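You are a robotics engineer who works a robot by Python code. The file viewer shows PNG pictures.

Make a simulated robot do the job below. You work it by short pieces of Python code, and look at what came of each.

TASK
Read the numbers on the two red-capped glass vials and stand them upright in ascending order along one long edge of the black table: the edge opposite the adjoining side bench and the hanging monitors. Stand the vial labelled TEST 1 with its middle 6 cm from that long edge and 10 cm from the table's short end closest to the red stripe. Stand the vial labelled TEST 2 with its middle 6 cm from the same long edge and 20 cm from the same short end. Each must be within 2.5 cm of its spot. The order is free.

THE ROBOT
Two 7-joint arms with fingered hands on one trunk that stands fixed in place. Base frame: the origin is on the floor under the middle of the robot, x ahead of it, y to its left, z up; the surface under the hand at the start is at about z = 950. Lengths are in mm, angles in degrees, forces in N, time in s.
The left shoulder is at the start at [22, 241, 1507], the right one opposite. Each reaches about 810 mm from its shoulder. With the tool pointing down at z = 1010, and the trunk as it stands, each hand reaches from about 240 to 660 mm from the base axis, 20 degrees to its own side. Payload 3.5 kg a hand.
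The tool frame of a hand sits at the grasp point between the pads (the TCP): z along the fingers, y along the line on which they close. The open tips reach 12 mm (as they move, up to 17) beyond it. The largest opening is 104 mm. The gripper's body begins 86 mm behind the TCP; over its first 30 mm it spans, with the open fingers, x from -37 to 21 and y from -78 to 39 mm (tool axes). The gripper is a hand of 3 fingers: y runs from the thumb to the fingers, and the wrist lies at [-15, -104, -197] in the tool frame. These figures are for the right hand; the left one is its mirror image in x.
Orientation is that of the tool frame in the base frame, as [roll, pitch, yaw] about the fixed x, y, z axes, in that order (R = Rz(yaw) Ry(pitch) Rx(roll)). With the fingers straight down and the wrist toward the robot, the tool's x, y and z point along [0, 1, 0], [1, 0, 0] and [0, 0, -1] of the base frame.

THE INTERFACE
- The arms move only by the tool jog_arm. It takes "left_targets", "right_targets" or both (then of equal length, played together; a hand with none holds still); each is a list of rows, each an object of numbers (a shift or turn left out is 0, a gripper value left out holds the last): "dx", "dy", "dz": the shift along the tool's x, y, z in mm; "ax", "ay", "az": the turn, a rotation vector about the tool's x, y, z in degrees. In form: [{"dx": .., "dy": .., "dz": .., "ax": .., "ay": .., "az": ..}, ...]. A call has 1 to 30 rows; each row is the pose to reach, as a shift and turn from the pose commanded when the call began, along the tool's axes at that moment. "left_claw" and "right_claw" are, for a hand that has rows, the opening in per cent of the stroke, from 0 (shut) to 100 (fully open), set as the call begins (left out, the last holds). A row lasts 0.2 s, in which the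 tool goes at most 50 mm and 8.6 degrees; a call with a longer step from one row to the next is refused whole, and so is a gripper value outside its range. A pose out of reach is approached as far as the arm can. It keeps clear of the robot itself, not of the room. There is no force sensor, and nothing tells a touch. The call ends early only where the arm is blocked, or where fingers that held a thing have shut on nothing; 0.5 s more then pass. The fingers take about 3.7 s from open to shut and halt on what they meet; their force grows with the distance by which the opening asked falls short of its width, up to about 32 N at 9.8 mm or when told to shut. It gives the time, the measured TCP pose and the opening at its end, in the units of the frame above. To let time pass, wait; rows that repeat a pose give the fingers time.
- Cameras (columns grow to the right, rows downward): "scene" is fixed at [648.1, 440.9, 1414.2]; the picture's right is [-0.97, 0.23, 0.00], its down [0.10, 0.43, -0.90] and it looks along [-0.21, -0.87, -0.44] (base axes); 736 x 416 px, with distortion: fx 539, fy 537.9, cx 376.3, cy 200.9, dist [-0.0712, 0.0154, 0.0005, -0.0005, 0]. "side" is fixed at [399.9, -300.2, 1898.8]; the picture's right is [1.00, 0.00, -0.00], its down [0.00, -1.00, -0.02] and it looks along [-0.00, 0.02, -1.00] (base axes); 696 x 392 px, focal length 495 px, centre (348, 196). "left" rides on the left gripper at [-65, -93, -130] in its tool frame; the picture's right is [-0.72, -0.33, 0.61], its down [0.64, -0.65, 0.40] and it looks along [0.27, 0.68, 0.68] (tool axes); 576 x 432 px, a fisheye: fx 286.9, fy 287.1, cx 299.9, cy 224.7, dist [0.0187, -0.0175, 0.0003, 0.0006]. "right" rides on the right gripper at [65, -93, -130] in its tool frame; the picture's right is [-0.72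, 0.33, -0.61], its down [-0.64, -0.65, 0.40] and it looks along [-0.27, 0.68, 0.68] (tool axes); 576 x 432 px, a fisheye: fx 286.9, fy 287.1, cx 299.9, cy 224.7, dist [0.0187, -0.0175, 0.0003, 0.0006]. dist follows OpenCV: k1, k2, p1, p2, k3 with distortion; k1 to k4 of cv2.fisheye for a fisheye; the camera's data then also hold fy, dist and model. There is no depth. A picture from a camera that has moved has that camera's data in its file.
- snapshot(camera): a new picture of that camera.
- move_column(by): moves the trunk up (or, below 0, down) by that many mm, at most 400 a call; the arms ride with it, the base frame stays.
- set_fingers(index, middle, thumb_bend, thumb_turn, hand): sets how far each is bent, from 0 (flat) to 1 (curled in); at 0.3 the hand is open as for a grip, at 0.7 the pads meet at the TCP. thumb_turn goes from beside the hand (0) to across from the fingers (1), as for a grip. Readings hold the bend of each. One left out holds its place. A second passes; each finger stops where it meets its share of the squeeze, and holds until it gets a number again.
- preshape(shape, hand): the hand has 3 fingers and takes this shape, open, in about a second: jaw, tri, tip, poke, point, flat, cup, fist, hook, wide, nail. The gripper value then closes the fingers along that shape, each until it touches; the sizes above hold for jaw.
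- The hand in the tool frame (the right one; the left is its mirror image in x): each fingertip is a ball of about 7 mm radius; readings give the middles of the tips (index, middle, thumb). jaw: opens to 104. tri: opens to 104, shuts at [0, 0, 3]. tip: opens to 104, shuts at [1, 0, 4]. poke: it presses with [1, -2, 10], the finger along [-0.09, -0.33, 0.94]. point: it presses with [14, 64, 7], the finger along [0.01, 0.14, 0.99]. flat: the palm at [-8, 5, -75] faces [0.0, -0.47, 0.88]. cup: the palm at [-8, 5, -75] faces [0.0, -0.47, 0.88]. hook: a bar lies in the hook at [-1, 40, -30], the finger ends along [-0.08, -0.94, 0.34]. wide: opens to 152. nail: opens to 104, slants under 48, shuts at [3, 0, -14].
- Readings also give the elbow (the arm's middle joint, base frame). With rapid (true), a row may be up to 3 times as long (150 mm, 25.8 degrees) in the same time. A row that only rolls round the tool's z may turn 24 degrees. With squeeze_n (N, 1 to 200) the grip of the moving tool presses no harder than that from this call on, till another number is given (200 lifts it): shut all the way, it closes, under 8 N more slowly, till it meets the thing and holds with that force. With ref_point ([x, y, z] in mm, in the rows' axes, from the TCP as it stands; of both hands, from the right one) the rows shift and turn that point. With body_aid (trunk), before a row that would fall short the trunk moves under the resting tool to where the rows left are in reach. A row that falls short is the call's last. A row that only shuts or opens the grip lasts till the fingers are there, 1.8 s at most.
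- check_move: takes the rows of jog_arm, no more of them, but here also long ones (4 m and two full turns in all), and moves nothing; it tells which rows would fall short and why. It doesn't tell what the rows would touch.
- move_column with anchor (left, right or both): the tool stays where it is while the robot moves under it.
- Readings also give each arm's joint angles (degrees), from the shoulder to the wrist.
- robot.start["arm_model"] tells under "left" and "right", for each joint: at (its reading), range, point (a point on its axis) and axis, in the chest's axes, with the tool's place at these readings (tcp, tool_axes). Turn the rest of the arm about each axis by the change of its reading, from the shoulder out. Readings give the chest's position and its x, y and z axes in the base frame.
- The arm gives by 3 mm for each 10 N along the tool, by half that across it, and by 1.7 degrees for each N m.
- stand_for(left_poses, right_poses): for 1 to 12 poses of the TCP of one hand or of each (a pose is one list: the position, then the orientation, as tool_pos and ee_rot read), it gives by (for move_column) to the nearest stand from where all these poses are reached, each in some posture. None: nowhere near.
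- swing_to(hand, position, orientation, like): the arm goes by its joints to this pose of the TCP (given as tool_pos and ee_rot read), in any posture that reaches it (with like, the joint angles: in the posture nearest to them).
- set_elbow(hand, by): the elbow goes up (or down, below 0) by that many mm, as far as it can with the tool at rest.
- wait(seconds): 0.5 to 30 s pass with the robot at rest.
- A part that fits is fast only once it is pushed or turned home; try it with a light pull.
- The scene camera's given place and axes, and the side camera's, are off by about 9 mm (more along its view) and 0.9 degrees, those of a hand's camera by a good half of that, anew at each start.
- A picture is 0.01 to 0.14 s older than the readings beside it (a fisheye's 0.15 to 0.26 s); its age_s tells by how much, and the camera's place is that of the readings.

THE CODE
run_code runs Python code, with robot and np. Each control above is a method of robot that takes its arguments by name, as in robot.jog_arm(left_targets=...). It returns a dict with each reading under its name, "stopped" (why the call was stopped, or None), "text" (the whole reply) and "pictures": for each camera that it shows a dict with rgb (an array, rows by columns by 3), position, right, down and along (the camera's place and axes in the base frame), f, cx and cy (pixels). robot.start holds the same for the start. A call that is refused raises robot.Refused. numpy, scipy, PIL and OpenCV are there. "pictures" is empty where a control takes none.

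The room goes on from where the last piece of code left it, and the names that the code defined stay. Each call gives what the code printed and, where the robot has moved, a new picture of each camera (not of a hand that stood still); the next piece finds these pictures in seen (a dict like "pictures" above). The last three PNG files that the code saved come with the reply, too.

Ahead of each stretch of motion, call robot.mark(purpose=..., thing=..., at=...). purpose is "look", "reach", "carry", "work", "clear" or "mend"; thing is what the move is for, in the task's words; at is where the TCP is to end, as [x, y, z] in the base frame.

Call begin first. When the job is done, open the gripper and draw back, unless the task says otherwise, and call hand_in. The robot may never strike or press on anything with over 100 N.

Request:
begin()

```text
The code runs in /workdir/runs/start0.
t: 0.0
left_tool_pos: [343.6, -40.9, 1126.8]
left_ee_rot: [-180.0, -0.1, 90.0]
left_grip_width: 103.7
left_shape: jaw
left_bend: [0.3, 0.3, 0.3, 0.97]
left_fingertips: [[-6.2, 58.1, 3.3], [10.4, 59.5, 3.3], [0.1, -58.7, 1.3]]
left_joint angles: [16.6, -2.0, -58.6, 107.5, -18.8, -97.5, 54.1]
left_elbow: [122.2, 208.7, 1223.3]
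right_tool_pos: [279.0, -347.7, 1177.8]
right_ee_rot: [180.0, 0.0, 90.2]
right_grip_width: 103.7
right_shape: jaw
right_bend: [0.3, 0.3, 0.3, 0.97]
right_fingertips: [[5.2, 57.9, 2.4], [-11.0, 59.1, 3.4], [-0.2, -58.4, 2.2]]
right_joint angles: [-4.9, 103.1, -40.7, 143.8, 8.9, -44.3, 93.5]
right_elbow: [47.0, -537.5, 1557.1]
trunk travel left (down, up): [-601.0, 153.0]
chest position: [1.3, -0.1, 1506.0]
chest axes: [[1.0, 0.0, -0.0054], [0.0, 1.0, 0.0], [0.0054, 0.0, 1.0]]
at 0 s; pictures: scene, right, left, side
```

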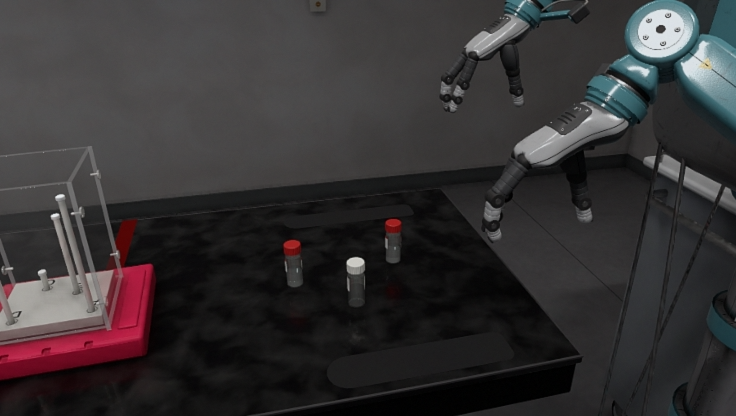

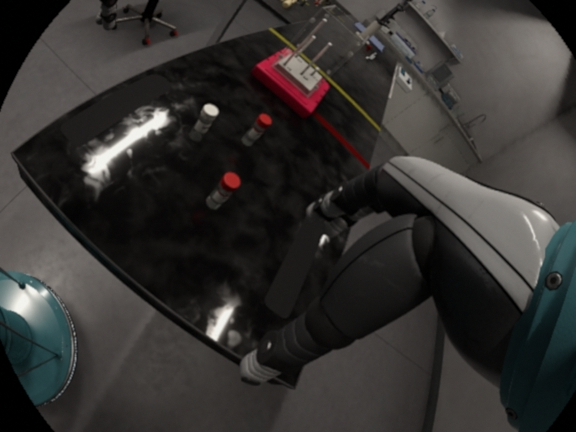

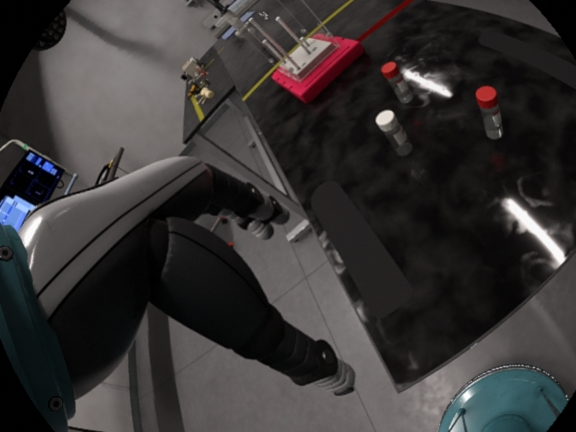

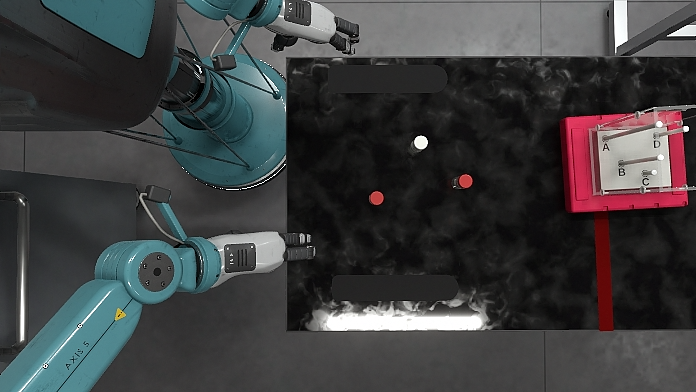

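```python
from PIL import Image
import cv2
P=robot.start['pictures']
print(robot.start.keys())
for k,p in P.items():
    print(k,{a:b for a,b in p.items() if a!='rgb'})
def up(p,name,box=None,s=3):
    im=Image.fromarray(p['rgb'])
    if box: im=im.crop(box)
    im=im.resize((int(im.width*s),int(im.height*s)),Image.BICUBIC); im.save(name)
up(P['right'],'r.png',None,2.5)
up(P['left'],'l.png',None,2.5)
up(P['scene'],'s.png',(260,200,440,320),7)
print(robot.start['arm_model'])
```

```text
dict_keys(['stopped', 'text', 't', 'left_tool_pos', 'left_ee_rot', 'left_grip_width', 'left_shape', 'left_bend', 'left_fingertips', 'left_joint angles', 'left_elbow', 'right_tool_pos', 'right_ee_rot', 'right_grip_width', 'right_shape', 'right_bend', 'right_fingertips', 'right_joint angles', 'right_elbow', 'trunk travel left (down, up)', 'chest position', 'chest axes', 'pictures', 'arm_model'])
scene {'position': array([ 648.1,  440.9, 1414.2]), 'right': array([-0.9729,  0.2314,  0.    ]), 'down': array([ 0.102 ,  0.429 , -0.8975]), 'along': array([-0.2077, -0.8732, -0.4409]), 'f': 539.0, 'cx': 376.3, 'cy': 200.9, 'fy': 537.9, 'dist': array([-0.0712,  0.0154,  0.0005, -0.0005,  0.    ]), 'model': 'radial', 'age_s': 0.102}
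right {'position': array([ 184.6, -284.1, 1309.1]), 'right': array([ 0.3277, -0.7195,  0.6124]), 'down': array([-0.6518, -0.6413, -0.4048]), 'along': array([ 0.6839, -0.2665, -0.6791]), 'f': 286.9, 'cx': 299.9, 'cy': 224.7, 'fy': 287.1, 'dist': array([ 0.0187, -0.0175,  0.0003,  0.0006]), 'model': 'fisheye', 'age_s': 0.184}
left {'position': array([ 252.5, -107. , 1257.3]), 'right': array([-0.3249, -0.7191, -0.6142]), 'down': array([-0.6533,  0.6403, -0.404 ]), 'along': array([ 0.6838,  0.2701, -0.6778]), 'f': 286.9, 'cx': 299.9, 'cy': 224.7, 'fy': 287.1, 'dist': array([ 0.0187, -0.0175,  0.0003,  0.0006]), 'model': 'fisheye', 'age_s': 0.232}
side {'position': array([ 399.9, -300.2, 1898.8]), 'right': array([ 1.    ,  0.    , -0.0024]), 'down': array([ 0.    , -0.9998, -0.0194]), 'along': array([-0.0024,  0.0194, -0.9998]), 'f': 494.7, 'cx': 348.0, 'cy': 196.0, 'age_s': 0.114}
{'left': {'at': [16.58, -1.99, -58.57, 107.47, -18.77, -97.53, 54.1], 'range': [[-66.0, 170.0], [-23.0, 147.0], [-147.0, 147.0], [2.0, 144.0], [-164.0, 164.0], [-115.0, 115.0], [-172.0, 172.0]], 'point': [[20.0, 173.5, 0.0], [20.0, 240.5, 0.0], [45.8, 237.4, -86.7], [120.1, 205.6, -283.8], [166.3, 125.7, -267.8], [238.8, -26.3, -181.4], [272.2, -26.3, -225.2]], 'axis': [[0.0, -1.0, 0.0], [0.9584, 0.0, 0.2854], [-0.2853, 0.0346, 0.9578], [-0.8229, -0.5212, -0.2262], [-0.3831, 0.803, -0.4565], [-0.6442, -0.5864, -0.4911], [-0.6061, -0.0002, 0.7954]], 'slides': [False, False, False, False, False, False, False], 'tcp': [344.4, -41.4, -378.1], 'tool_axes': [[-0.0001, 1.0, 0.0002], [1.0, 0.0001, 0.0054], [0.0054, 0.0002, -1.0]]}, 'right': {'at': [-4.92, 103.13, -40.71, 143.81, 8.93, -44.32, 93.53], 'range': [[-66.0, 170.0], [-23.0, 147.0], [-147.0, 147.0], [2.0, 144.0], [-164.0, 164.0], [-115.0, 115.0],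 [-172.0, 172.0]], 'point': [[20.0, -173.5, 0.0], [20.0, -240.5, 0.0], [21.8, -328.6, 20.5], [46.0, -538.5, 48.2], [98.0, -496.2, -17.1], [173.4, -364.0, -129.7], [206.7, -363.9, -173.4]], 'axis': [[0.0, -1.0, 0.0], [-0.9963, 0.0, 0.0857], [0.0195, -0.9739, 0.2263], [0.7131, 0.1722, 0.6796], [0.3981, 0.6985, -0.5947], [0.794, 0.0623, 0.6047], [0.6058, 0.0016, -0.7956]], 'slides': [False, False, False, False, False, False, False], 'tcp': [278.8, -348.5, -326.4], 'tool_axes': [[-0.0016, 1.0, 0.0009], [1.0, 0.0016, 0.005], [0.005, 0.0009, -1.0]]}}
at 0 s; pictures: r.png, l.png, s.png
```

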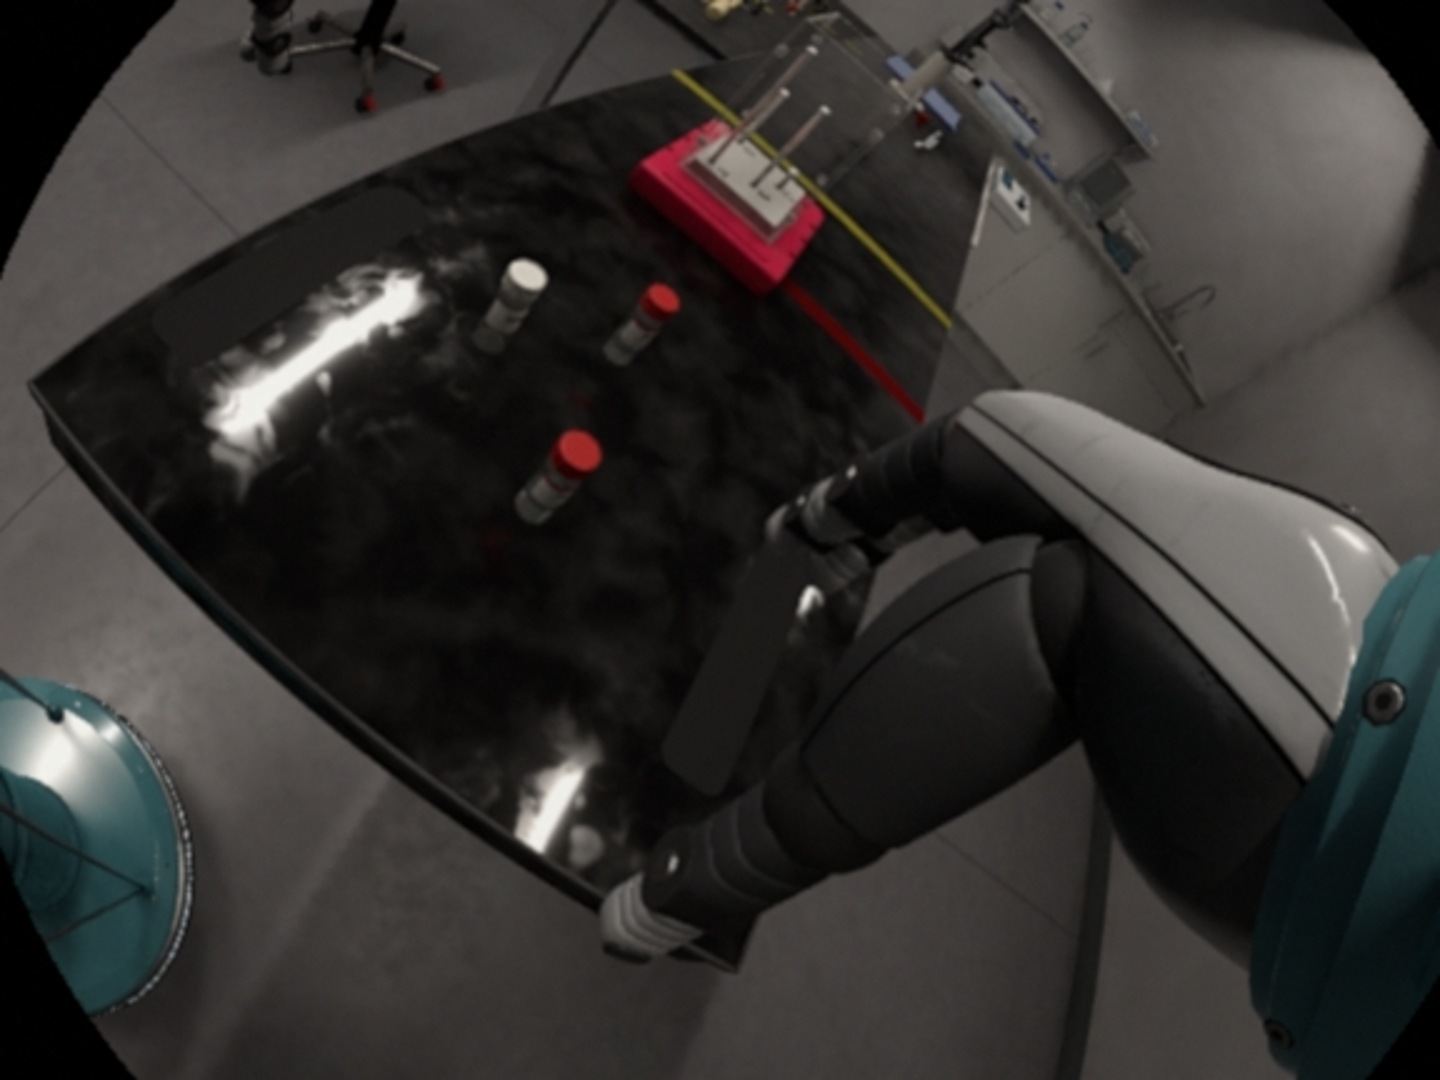

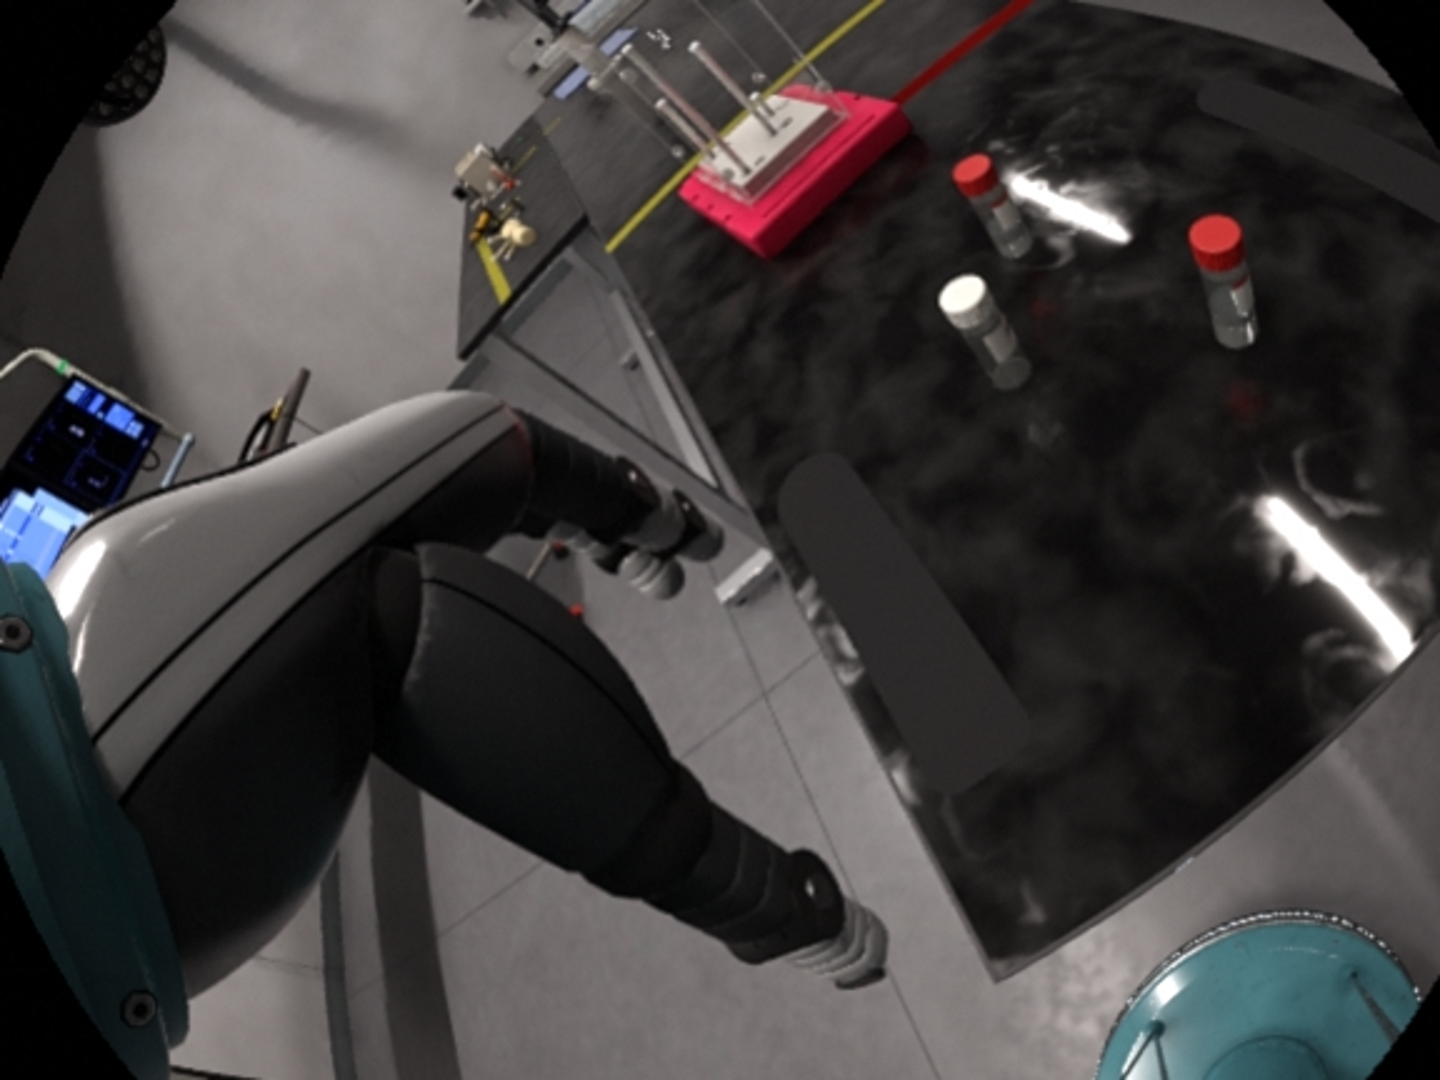

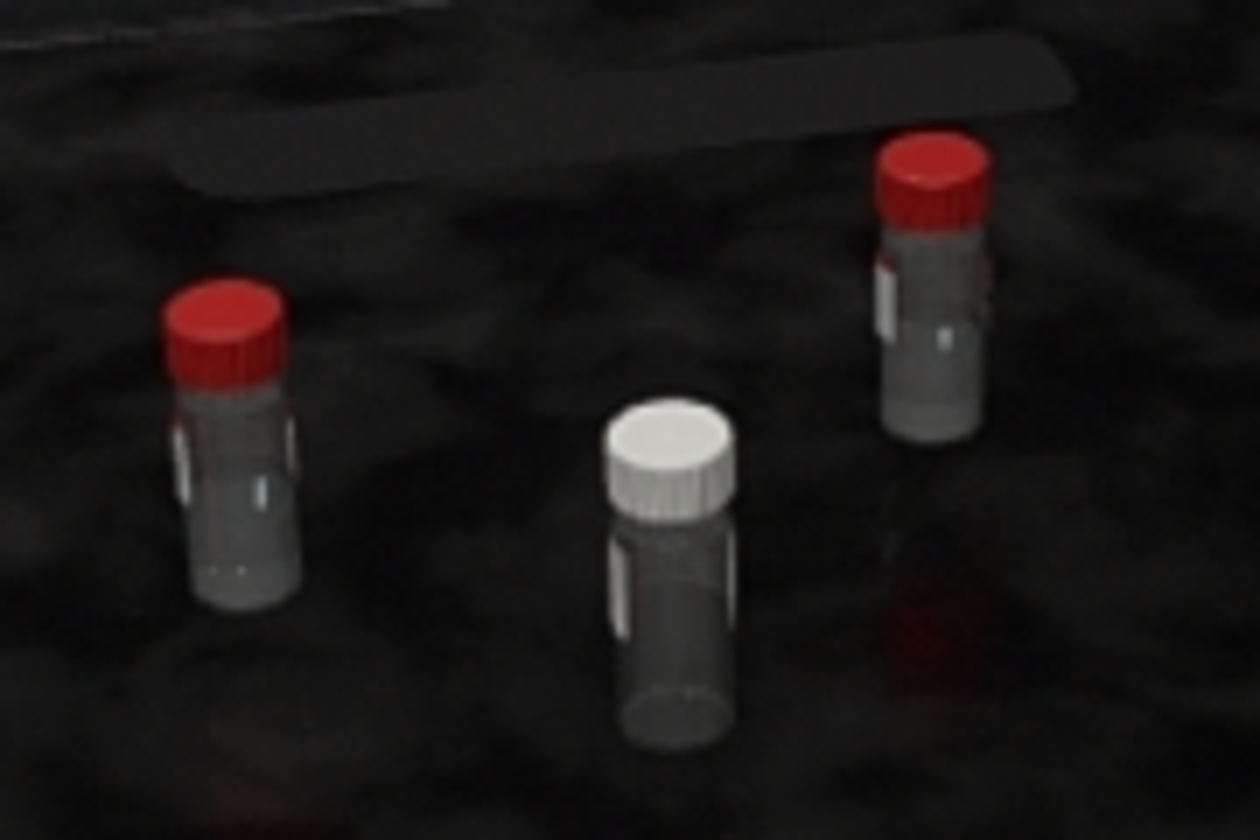

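```python
def crops(items,name,r=24,s=10,gamma=0.6):
    tiles=[]
    for p,(u,v) in items:
        im=Image.fromarray((255*(p['rgb']/255.)**gamma).astype(np.uint8)).crop((u-r,v-r,u+r,v+r)).resize((2*r*s,2*r*s),Image.BICUBIC)
        tiles.append(np.array(im))
    while len(tiles)%4: tiles.append(np.zeros_like(tiles[0]))
    Image.fromarray(np.vstack([np.hstack(tiles[i:i+4]) for i in range(0,len(tiles),4)])).save(name)
crops([(P['side'],(287,58)),(P['side'],(287,330)),(P['scene'],(580,357)),(P['scene'],(441,189)),(P['right'],(14,153)),(P['right'],(295,387)),(P['left'],(399,390))],'c.png',r=20,s=10)
def redblobs(p):
    a=p['rgb'].astype(int)
    m=((a[...,0]>110)&(a[...,0]>2.2*a[...,1])&(a[...,0]>2.2*a[...,2])).astype(np.uint8)
    n,l,st,c=cv2.connectedComponentsWithStats(m)
    return [(st[i].tolist(),c[i].round(1).tolist()) for i in range(1,n) if st[i,4]>30]
for k in P: print(k,redblobs(P[k]))
crops([(P['side'],(376,198)),(P['scene'],(393,225)),(P['right'],(231,181)),(P['left'],(486,96)),
(P['side'],(465,181)),(P['scene'],(292,246)),(P['right'],(264,120)),(P['left'],(390,69)),
(P['side'],(420,143)),(P['scene'],(356,264)),(P['right'],(211,110)),(P['left'],(385,119))],'d.png',r=15,s=10,gamma=1)
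up(P['side'],'side.png',None,2)
```

```text
scene [([386, 219, 15, 9, 99], [392.6, 222.6]), ([284, 240, 16, 10, 123], [291.4, 244.3]), ([0, 264, 152, 105, 4867], [93.0, 327.5])]
right [([257, 51, 72, 61, 943], [292.5, 84.5]), ([260, 114, 11, 10, 81], [265.0, 118.6]), ([224, 173, 16, 15, 180], [231.5, 179.7])]
left [([272, 38, 87, 62, 1222], [315.2, 69.5]), ([381, 62, 15, 15, 145], [387.9, 67.9]), ([476, 86, 20, 21, 297], [485.0, 94.7])]
side [([674, 112, 8, 9, 46], [677.1, 116.0]), ([565, 114, 123, 98, 3652], [602.9, 175.5]), ([604, 116, 30, 11, 59], [618.7, 120.7]), ([668, 124, 12, 6, 48], [672.6, 126.6]), ([669, 133, 17, 55, 682], [676.7, 159.9]), ([459, 175, 14, 13, 122], [465.2, 180.8]), ([370, 192, 14, 13, 116], [376.1, 197.7])]
at 0 s; pictures: c.png, d.png, side.png
```

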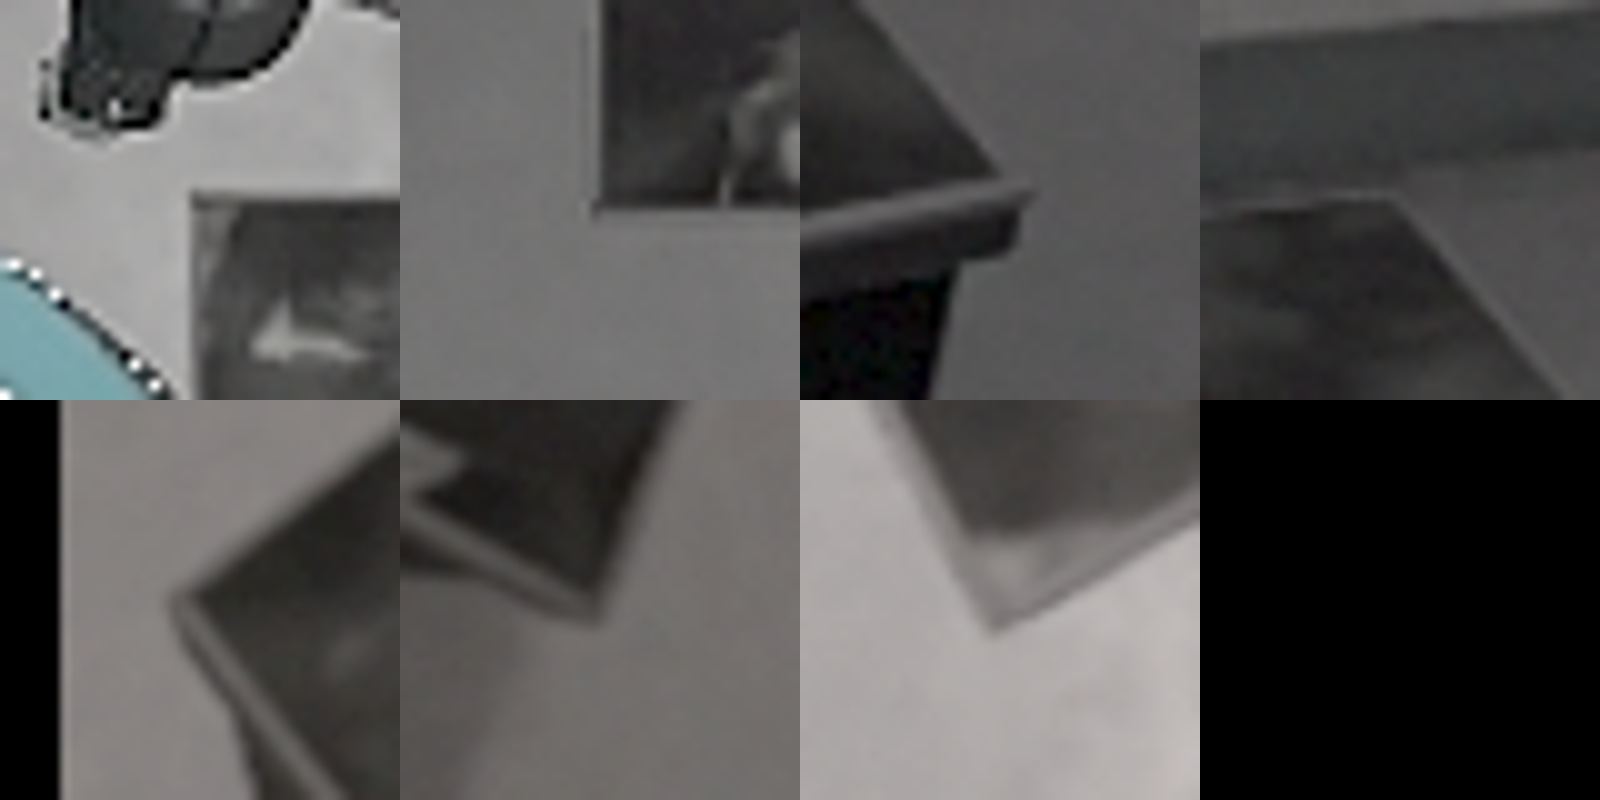

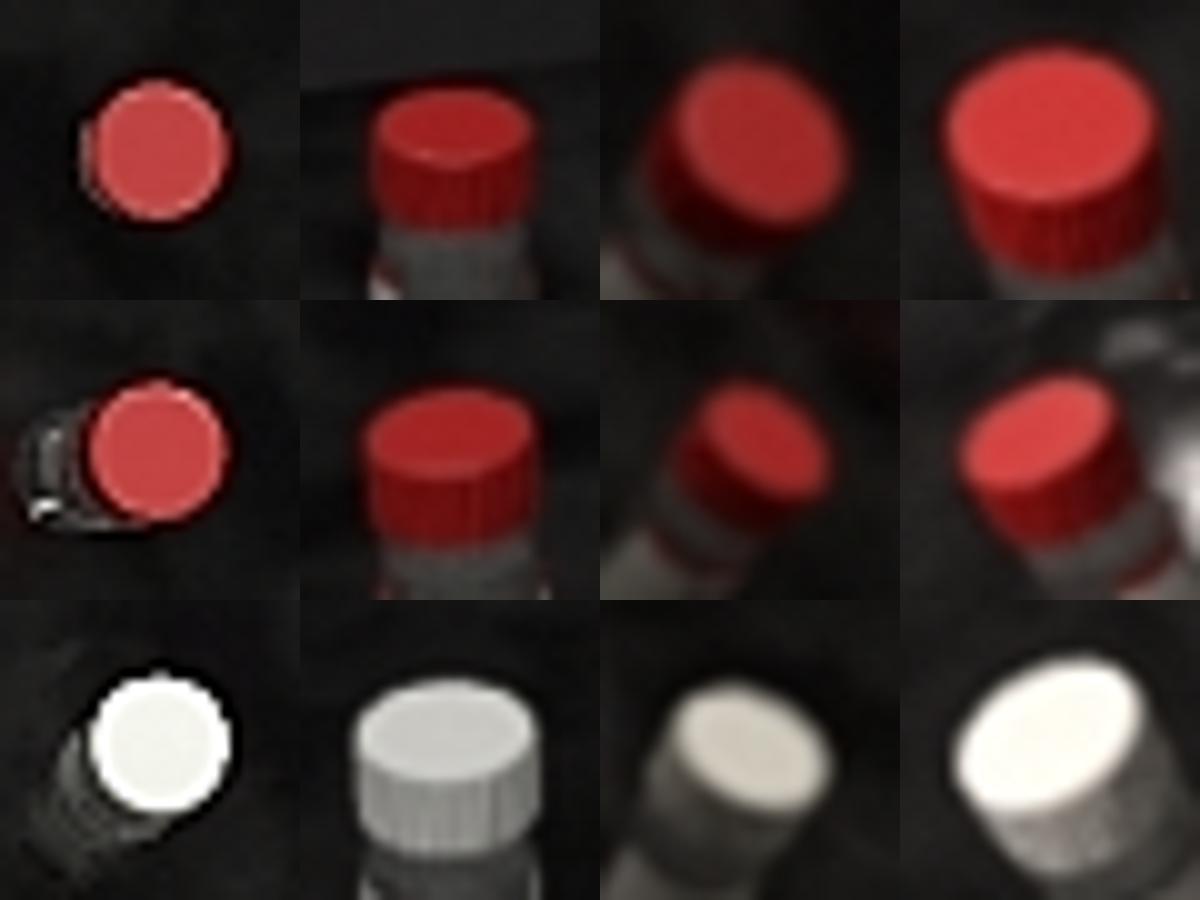

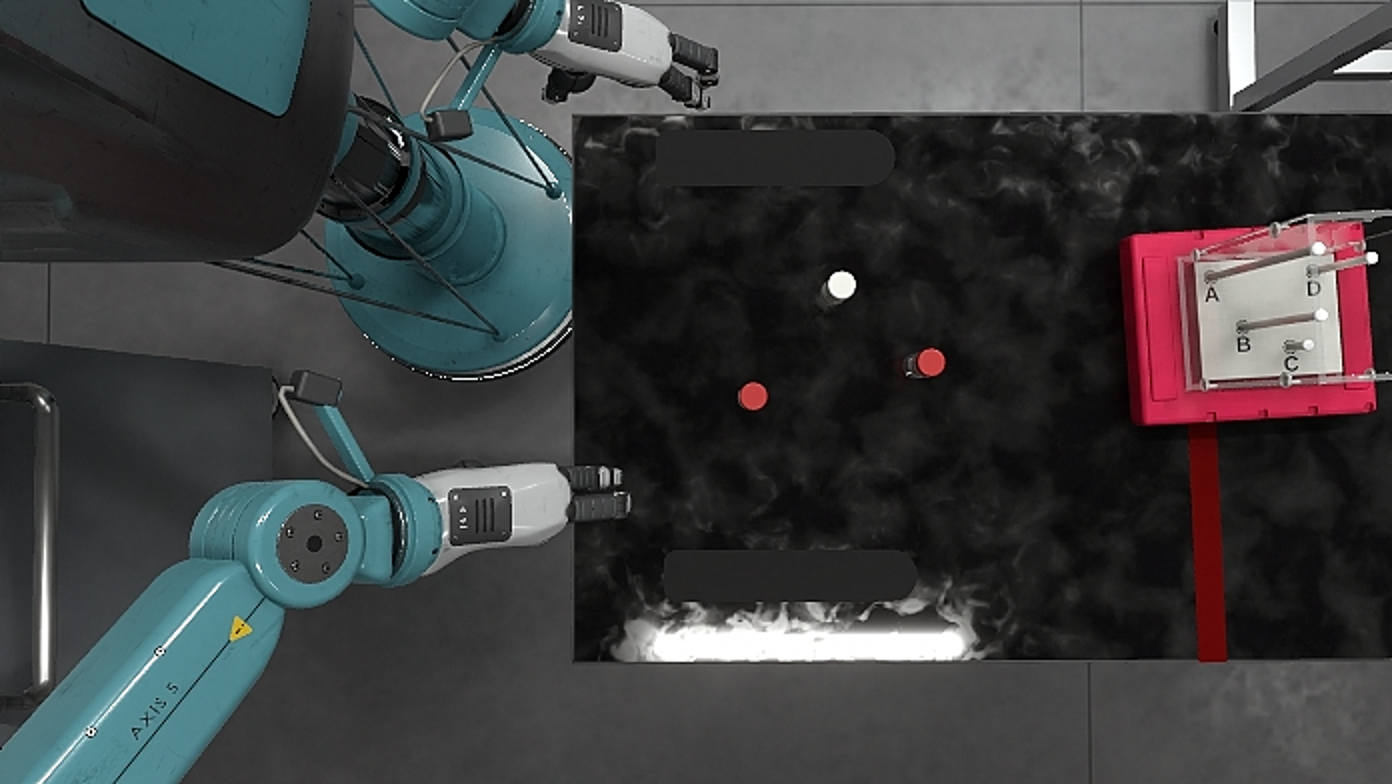

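```python
from scipy.spatial.transform import Rotation as Rot
from scipy.optimize import least_squares
def camR(p):
    M=np.array([p['right'],p['down'],p['along']]).T
    U,_,V=np.linalg.svd(M); return U@V
def proj(p,X,d=np.zeros(6)):
    R=camR(p); c=p['position']+R@d[:3]; R=R@Rot.from_rotvec(np.radians(d[3:])).as_matrix()
    q=(np.atleast_2d(X)-c)@R
    fy=p.get('fy',p['f']); m=p.get('model')
    if m=='fisheye':
        r=np.hypot(q[:,0],q[:,1]); th=np.arctan2(r,q[:,2]); k=p['dist']
        td=th*(1+k[0]*th**2+k[1]*th**4+k[2]*th**6+k[3]*th**8)
        x=q[:,0]/r*td; y=q[:,1]/r*td
    else:
        x=q[:,0]/q[:,2]; y=q[:,1]/q[:,2]
        if m=='radial':
            k1,k2,p1,p2,k3=p['dist']; r2=x*x+y*y; g=1+k1*r2+k2*r2*r2
            x,y=x*g+2*p1*x*y+p2*(r2+2*x*x), y*g+p1*(r2+2*y*y)+2*p2*x*y
    return np.c_[p['f']*x+p['cx'],fy*y+p['cy']].squeeze()
def onz(p,uv,z,d=np.zeros(6),x0=(450,-300)):
    return np.r_[least_squares(lambda xy:proj(p,np.r_[xy,z],d)-uv,x0).x,z]
obs=[]
def add(n,**k):
    for c,uv in k.items(): obs.append((n,c,P[c],np.array(uv)))
add('A',side=(376.5,197.6),scene=(392.8,222.2),right=(231.7,179.6),left=(485.4,92.8))
add('B',side=(465.3,180.6),scene=(291.4,243.8),right=(265.0,118.6),left=(388.2,66.7))
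add('W',side=(420.6,141.9),scene=(355.1,261.6),right=(210.7,109.3),left=(384.3,117.0))
add('CL',side=(285.5,56.4),scene=(582.5,355.5),right=(10.3,152.8),left=(398,393.1))
add('CR',side=(285.7,331),scene=(440.5,187.7),right=(294.5,388.5))
cams=['side','scene','right','left']
known=[]
def ba(verbose=True):
    names=sorted({o[0] for o in obs})
    def un(x): return {c:x[6*i:6*i+6] for i,c in enumerate(cams)},{n:x[24+3*i:27+3*i] for i,n in enumerate(names)}
    def res(x):
        D,X=un(x); r=[]
        for n,c,p,uv in obs: r+=list((proj(p,X[n],D[c])-uv)/(1.0 if n[0]=='C' else .5))
        for Xk,c,p,uv,s in known: r+=list((proj(p,Xk,D[c])-uv)/s)
        for c in cams:
            s=1 if c in('side','scene') else .55
            r+=list(D[c]/(s*np.array([5,5,8,.55,.55,.55])))
        r+=[(X['CL'][2]-X['CR'][2])/1,(X['A'][2]-X['B'][2])/.5,(X['A'][2]-X['W'][2])/.5,(X['CL'][2]-948)/6]
        return np.array(r)
    s=least_squares(res,np.r_[np.zeros(24),np.tile([450,-300,980.],len(names))])
    D,X=un(s.x); sd=np.sqrt(np.diag(np.linalg.inv(s.jac.T@s.jac))); _,S=un(sd)
    if verbose:
        print('cost',s.cost)
        for c in D: print(c,D[c].round(2))
        for n in X: print(n,X[n].round(1),S[n].round(1))
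    return D,X
D,X=ba()
for n,c,p,uv in obs: print(n,c,(proj(p,X[n],D[c])-uv).round(1))
def toolR(r,h='right'): return Rot.from_euler('xyz',r[h+'_ee_rot'],degrees=True).as_matrix()
def tips(r,h='right'): return np.array(r[h+'_tool_pos'])+np.array(r[h+'_fingertips'])@toolR(r,h).T
def overlay(p,pts,name,box,s,d,gamma=0.7):
    im=np.array(Image.fromarray((255*(p['rgb']/255.)**gamma).astype(np.uint8)).crop(box).resize(((box[2]-box[0])*s,(box[3]-box[1])*s),Image.BICUBIC))
    for u,v in np.atleast_2d(proj(p,pts,d)):
        cv2.circle(im,(int((u+.5-box[0])*s),int((v+.5-box[1])*s)),3,(0,255,0),-1)
    Image.fromarray(im).save(name)
T=np.vstack([tips(robot.start),tips(robot.start,'left')])
overlay(P['scene'],T,'a.png',(420,60,620,260),5,D['scene'])
overlay(P['side'],T,'b.png',(240,0,400,280),4,D['side'])
overlay(P['right'],T,'c.png',(220,180,400,400),5,D['right'])
for uv in [(690,330),(500,330.5),(690,56)]: print(onz(P['side'],uv,X['CR'][2],D['side']))
print(onz(P['scene'],(392.8,258.3),X['CR'][2],D['scene']))
```

```text
cost 4.665224563289181
side [ 0.24 -2.05 -7.47  0.38  0.16  0.12]
scene [ 0.75 -0.37  2.32  0.56 -0.07  0.27]
right [-0.24 -0.39 -1.87 -0.19 -0.18  0.1 ]
left [ 1.75 -0.19  3.68 -0.15  0.07 -0.13]
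A [ 451.  -278.2 1020.8] [2.8 2.4 2.9]
B [ 611.2 -248.1 1020.9] [3.5 2.5 3. ]
CL [279.   -1.9 950.8] [2.6 2.7 3.4]
CR [ 279.9 -531.9  950.8] [3.1 4.  3.5]
W [ 531.2 -178.2 1020.9] [3.  2.3 2.9]
A side [-0.2 -0. ]
A scene [ 0.1 -0.1]
A right [ 0.1 -0.3]
A left [ 0.  -0.1]
B side [ 0.2 -0. ]
B scene [ 0.1 -0. ]
B right [0.  0.3]
B left [-0.1  0.2]
W side [ 0.1 -0.1]
W scene [-0.   0.1]
W right [-0.   0.2]
W left [0. 0.]
CL side [-0.2  0.3]
CL scene [-0.2  0.3]
CL right [-0.7 -0.4]
CL left [ 0.2 -0.3]
CR side [-0.2 -0.2]
CR scene [-0.4 -0.2]
CR right [-0.1  0.1]
[1056.25093268 -532.02948704  950.7566373 ]
[ 691.58952195 -532.18625607  950.7566373 ]
[1066.91252669   -2.14336022  950.7566373 ]
[ 448.93525144 -284.03595753  950.7566373 ]
at 0 s; pictures: a.png, b.png, c.png
```

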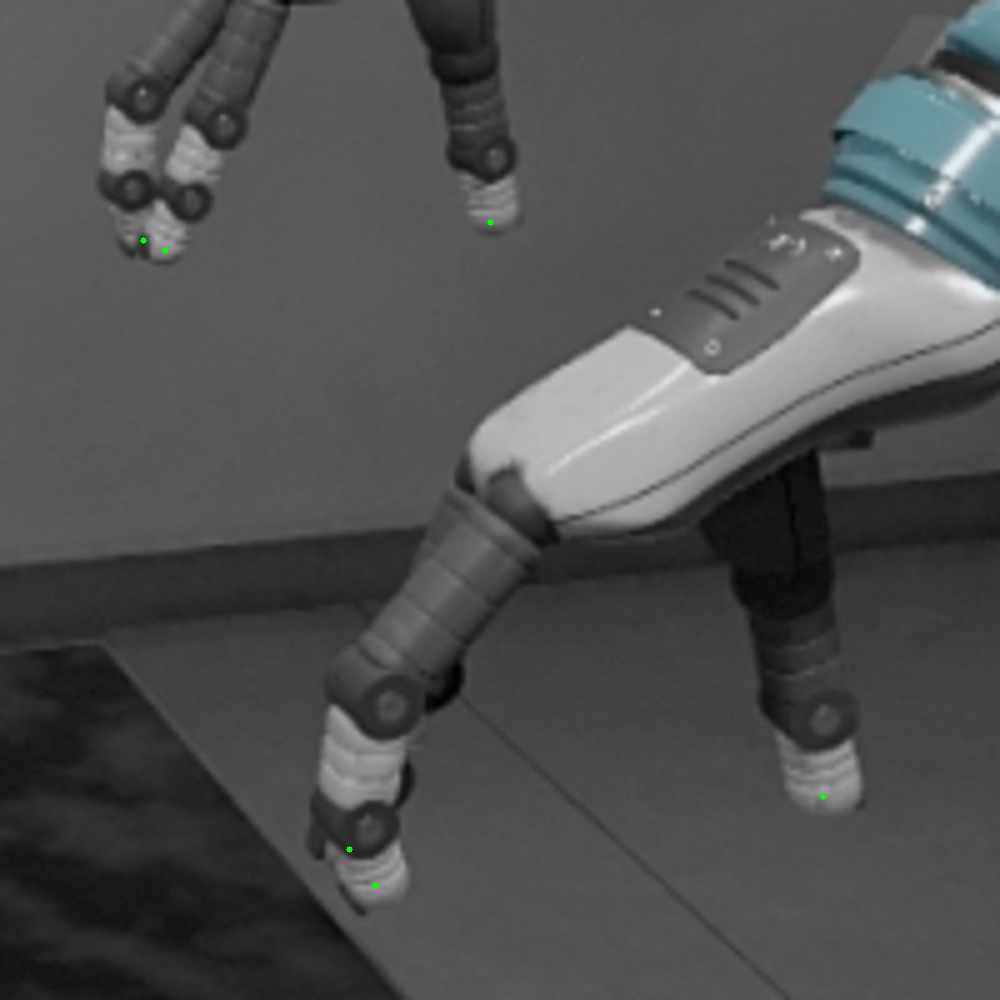

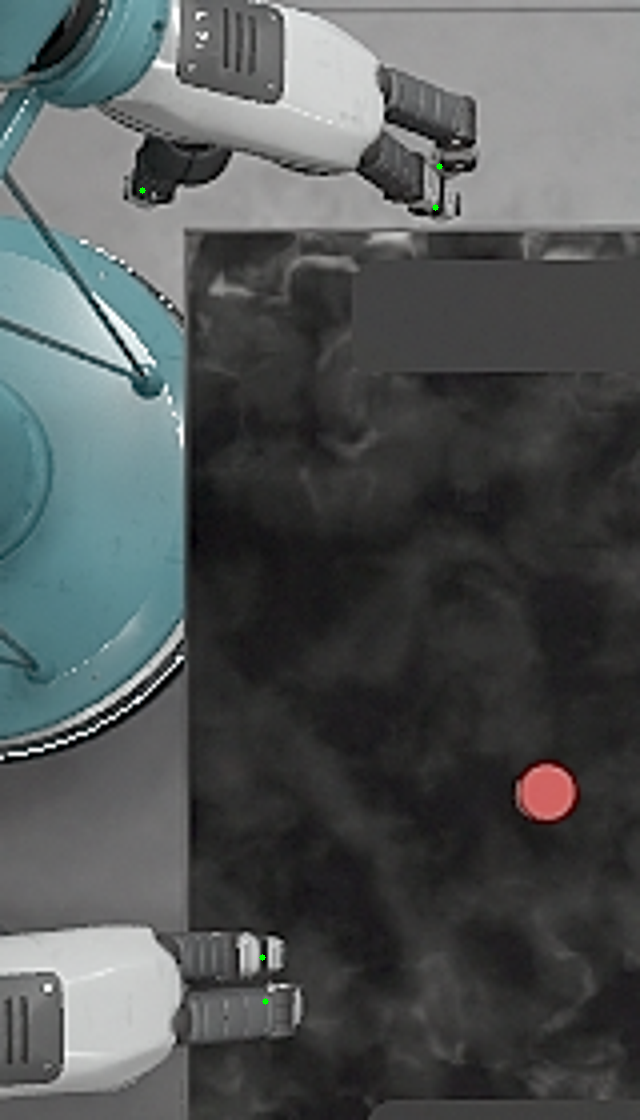

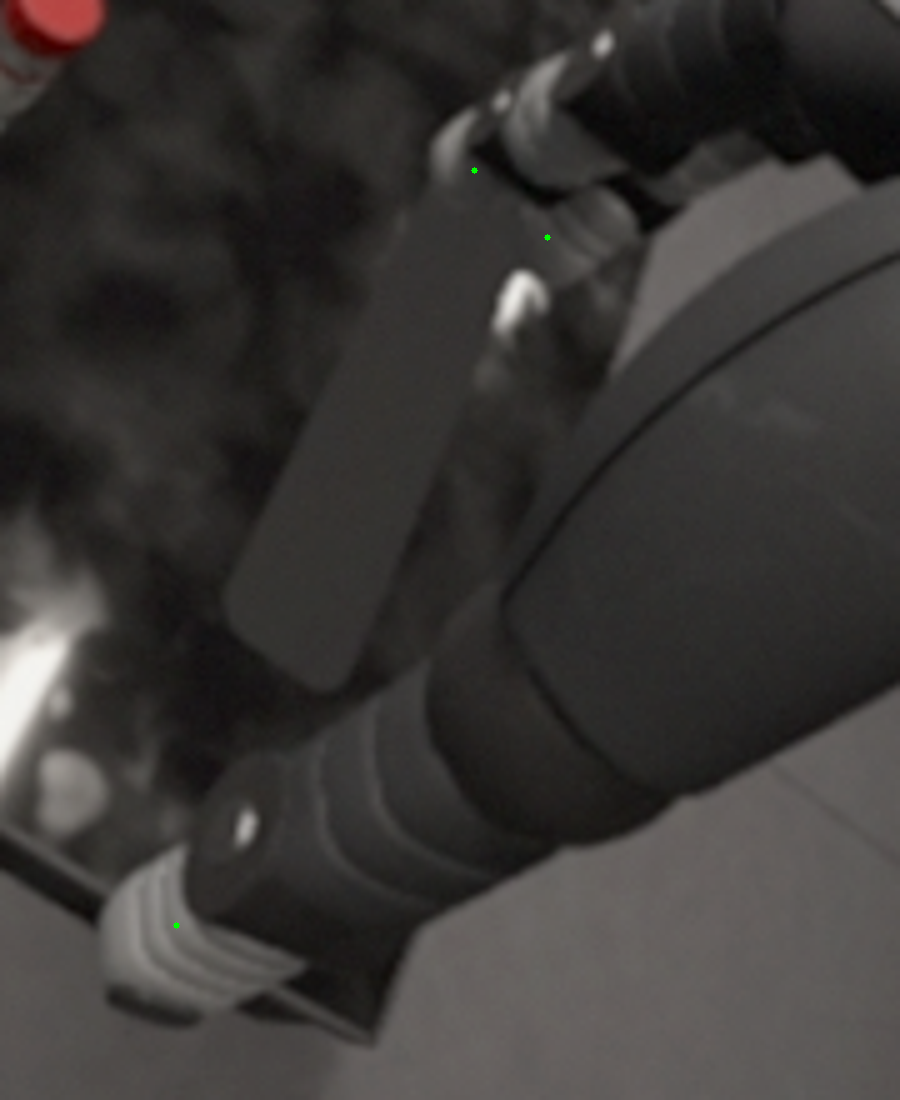

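```python
def Rdown(yaw): return Rot.from_euler('xyz',[180,0,yaw],degrees=True).as_matrix()
cur={'p':np.array(robot.start['right_tool_pos']),'R':toolR(robot.start)}
def row(p,R):
    d=cur['R'].T@(np.array(p,float)-cur['p']); a=Rot.from_matrix(cur['R'].T@R).as_rotvec(degrees=True)
    return dict(zip(['dx','dy','dz','ax','ay','az'],[float(v) for v in np.r_[d,a]]))
for nm,p,yaw in [('A',(451,-278,1014),120),('B',(611,-248,1014),120),('B',(611,-248,1014),105),('B',(611,-248,1014),90),('T1',(380,-472,1014),90),('T2',(480,-472,1014),90),('T2',(480,-472,1014),120),('T1',(380,-472,1014),120)]:
    r=robot.check_move(right_targets=[row(np.array(p)+[0,0,60],Rdown(yaw)),row(p,Rdown(yaw))])
    print(nm,yaw,r['text'])
```

```text
A 120 every row is in reach
right fingertips at the last pose, as now bent (base frame): [[498.0, -245.0, 1012.0], [508.0, -259.0, 1011.0], [400.0, -308.0, 1013.0]]
B 120 right hand would fall short: row 2 (row 2: the arm is stretched; short by 15.0 mm and 0.0 degrees; the last pose is in reach with the trunk moved by -100.0 mm; with body_aid the robot looks for a place from which the rows are in reach)
right fingertips at the last pose, as now bent (base frame): [[658.0, -215.0, 1012.0], [668.0, -230.0, 1011.0], [560.0, -279.0, 1013.0]]
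B 105 every row is in reach
right fingertips at the last pose, as now bent (base frame): [[666.0, -229.0, 1012.0], [671.0, -245.0, 1011.0], [554.0, -265.0, 1013.0]]
B 90 every row is in reach
right fingertips at the last pose, as now bent (base frame): [[669.0, -243.0, 1012.0], [670.0, -260.0, 1011.0], [552.0, -249.0, 1013.0]]
T1 90 every row is in reach
right fingertips at the last pose, as now bent (base frame): [[438.0, -467.0, 1012.0], [439.0, -484.0, 1011.0], [321.0, -473.0, 1013.0]]
T2 90 every row is in reach
right fingertips at the last pose, as now bent (base frame): [[538.0, -467.0, 1012.0], [539.0, -484.0, 1011.0], [421.0, -473.0, 1013.0]]
T2 120 every row is in reach
right fingertips at the last pose, as now bent (base frame): [[527.0, -439.0, 1012.0], [536.0, -453.0, 1011.0], [429.0, -502.0, 1013.0]]
T1 120 every row is in reach
right fingertips at the last pose, as now bent (base frame): [[427.0, -439.0, 1012.0], [436.0, -453.0, 1011.0], [329.0, -502.0, 1013.0]]
at 0 s; pictures: scene, side
```

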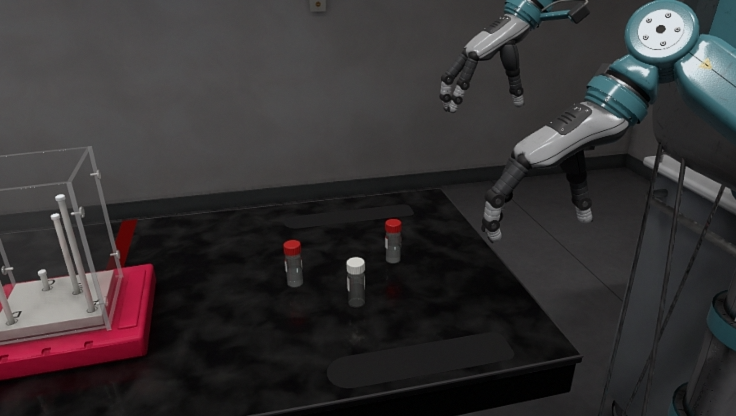

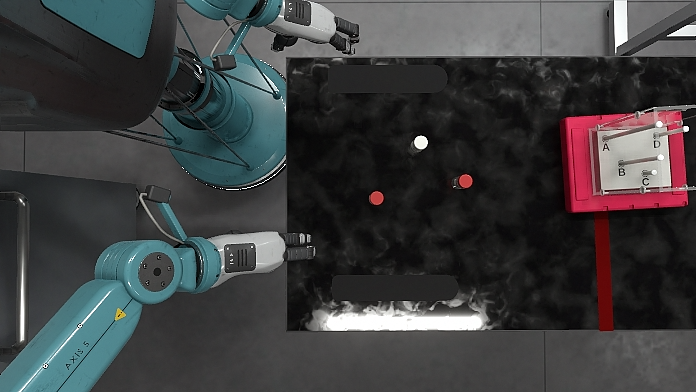

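```python
def path(way,R1,vmax=32,n=None):
    # smooth Bezier through control points, eased in time
    C=np.array([cur['p']]+[np.array(w,float) for w in way]); t=np.linspace(0,1,400)
    from math import comb
    k=len(C)-1
    Bz=sum(comb(k,i)*((1-t)**(k-i)*t**i)[:,None]*C[i] for i in range(k+1))
    L=np.r_[0,np.cumsum(np.linalg.norm(np.diff(Bz,axis=0),axis=1))]
    rv=Rot.from_matrix(cur['R'].T@R1).as_rotvec()
    if n is None: n=int(min(30,max(3,np.ceil(L[-1]*1.57/vmax),np.ceil(np.degrees(np.linalg.norm(rv))*1.57/7))))
    out=[]
    for i in range(1,n+1):
        s=.5-.5*np.cos(np.pi*i/n)
        out.append((np.array([np.interp(s*L[-1],L,Bz[:,j]) for j in range(3)]),cur['R']@Rot.from_rotvec(rv*s).as_matrix()))
    return out
def go(poses,**kw):
    r=robot.jog_arm(right_targets=[row(p,R) for p,R in poses],**kw)
    cur['p'],cur['R']=np.array(poses[-1][0],float),poses[-1][1]
    print('stopped',r['stopped'],'| aim',cur['p'].round(1),{k:r[k] for k in ['t','right_tool_pos','right_ee_rot','right_grip_width','right_fingertips','right_elbow','chest position']})
    return r
RA=Rdown(110)
gA=np.array([451,-278.2,1015.])+1.5*RA[:,0]
robot.mark(purpose='reach',thing='nearer red-capped vial',at=gA.tolist())
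r=go(path([gA+[-20,-8,130],gA+[0,0,35]],RA,vmax=40),right_claw=60)
def view(p,Xc,name=None,half=45,N=720,d=None,rgb=None,gamma=0.7):
    # picture resampled on an upright plane through Xc facing the camera
    d=D['right'] if d is None else d
    f=np.array(Xc,float)-p['position']; f[2]=0; f/=np.linalg.norm(f); rt=np.cross(f,[0,0,1])
    g=np.linspace(-half,half,N); a,b=np.meshgrid(g,-g)
    Q=np.array(Xc)+a.reshape(-1,1)*rt+b.reshape(-1,1)*np.array([0,0,1.])-11*f
    uv=proj(p,Q,d).reshape(N,N,2).astype(np.float32)
    im=cv2.remap((p['rgb'] if rgb is None else rgb).astype(np.float32),uv[...,0],uv[...,1],cv2.INTER_CUBIC)
    im=(255*np.clip(im/255,0,1)**gamma).astype(np.uint8)
    if name: Image.fromarray(im).save(name)
    return im
p1=robot.snapshot(camera='right')['pictures']['right']
Image.fromarray(np.hstack([view(p1,[451,-278,985]),view(p1,[611,-248,985])])).save('v.png')
up(p1,'r.png',None,2.5)
```

```text
stopped None | aim [ 450.5 -276.8 1050. ] {'t': 2.4, 'right_tool_pos': [449.8, -276.7, 1050.8], 'right_ee_rot': [-180.0, 0.1, 110.0], 'right_grip_width': 62.2, 'right_fingertips': [[6.0, 38.0, 4.4], [-11.1, 38.2, 4.5], [0.3, -40.0, 3.4]], 'right_elbow': [116.4, -451.8, 1312.3], 'chest position': [1.2, -0.1, 1506.0]}
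at 2 s; pictures: scene, right, side, v.png, r.png
```

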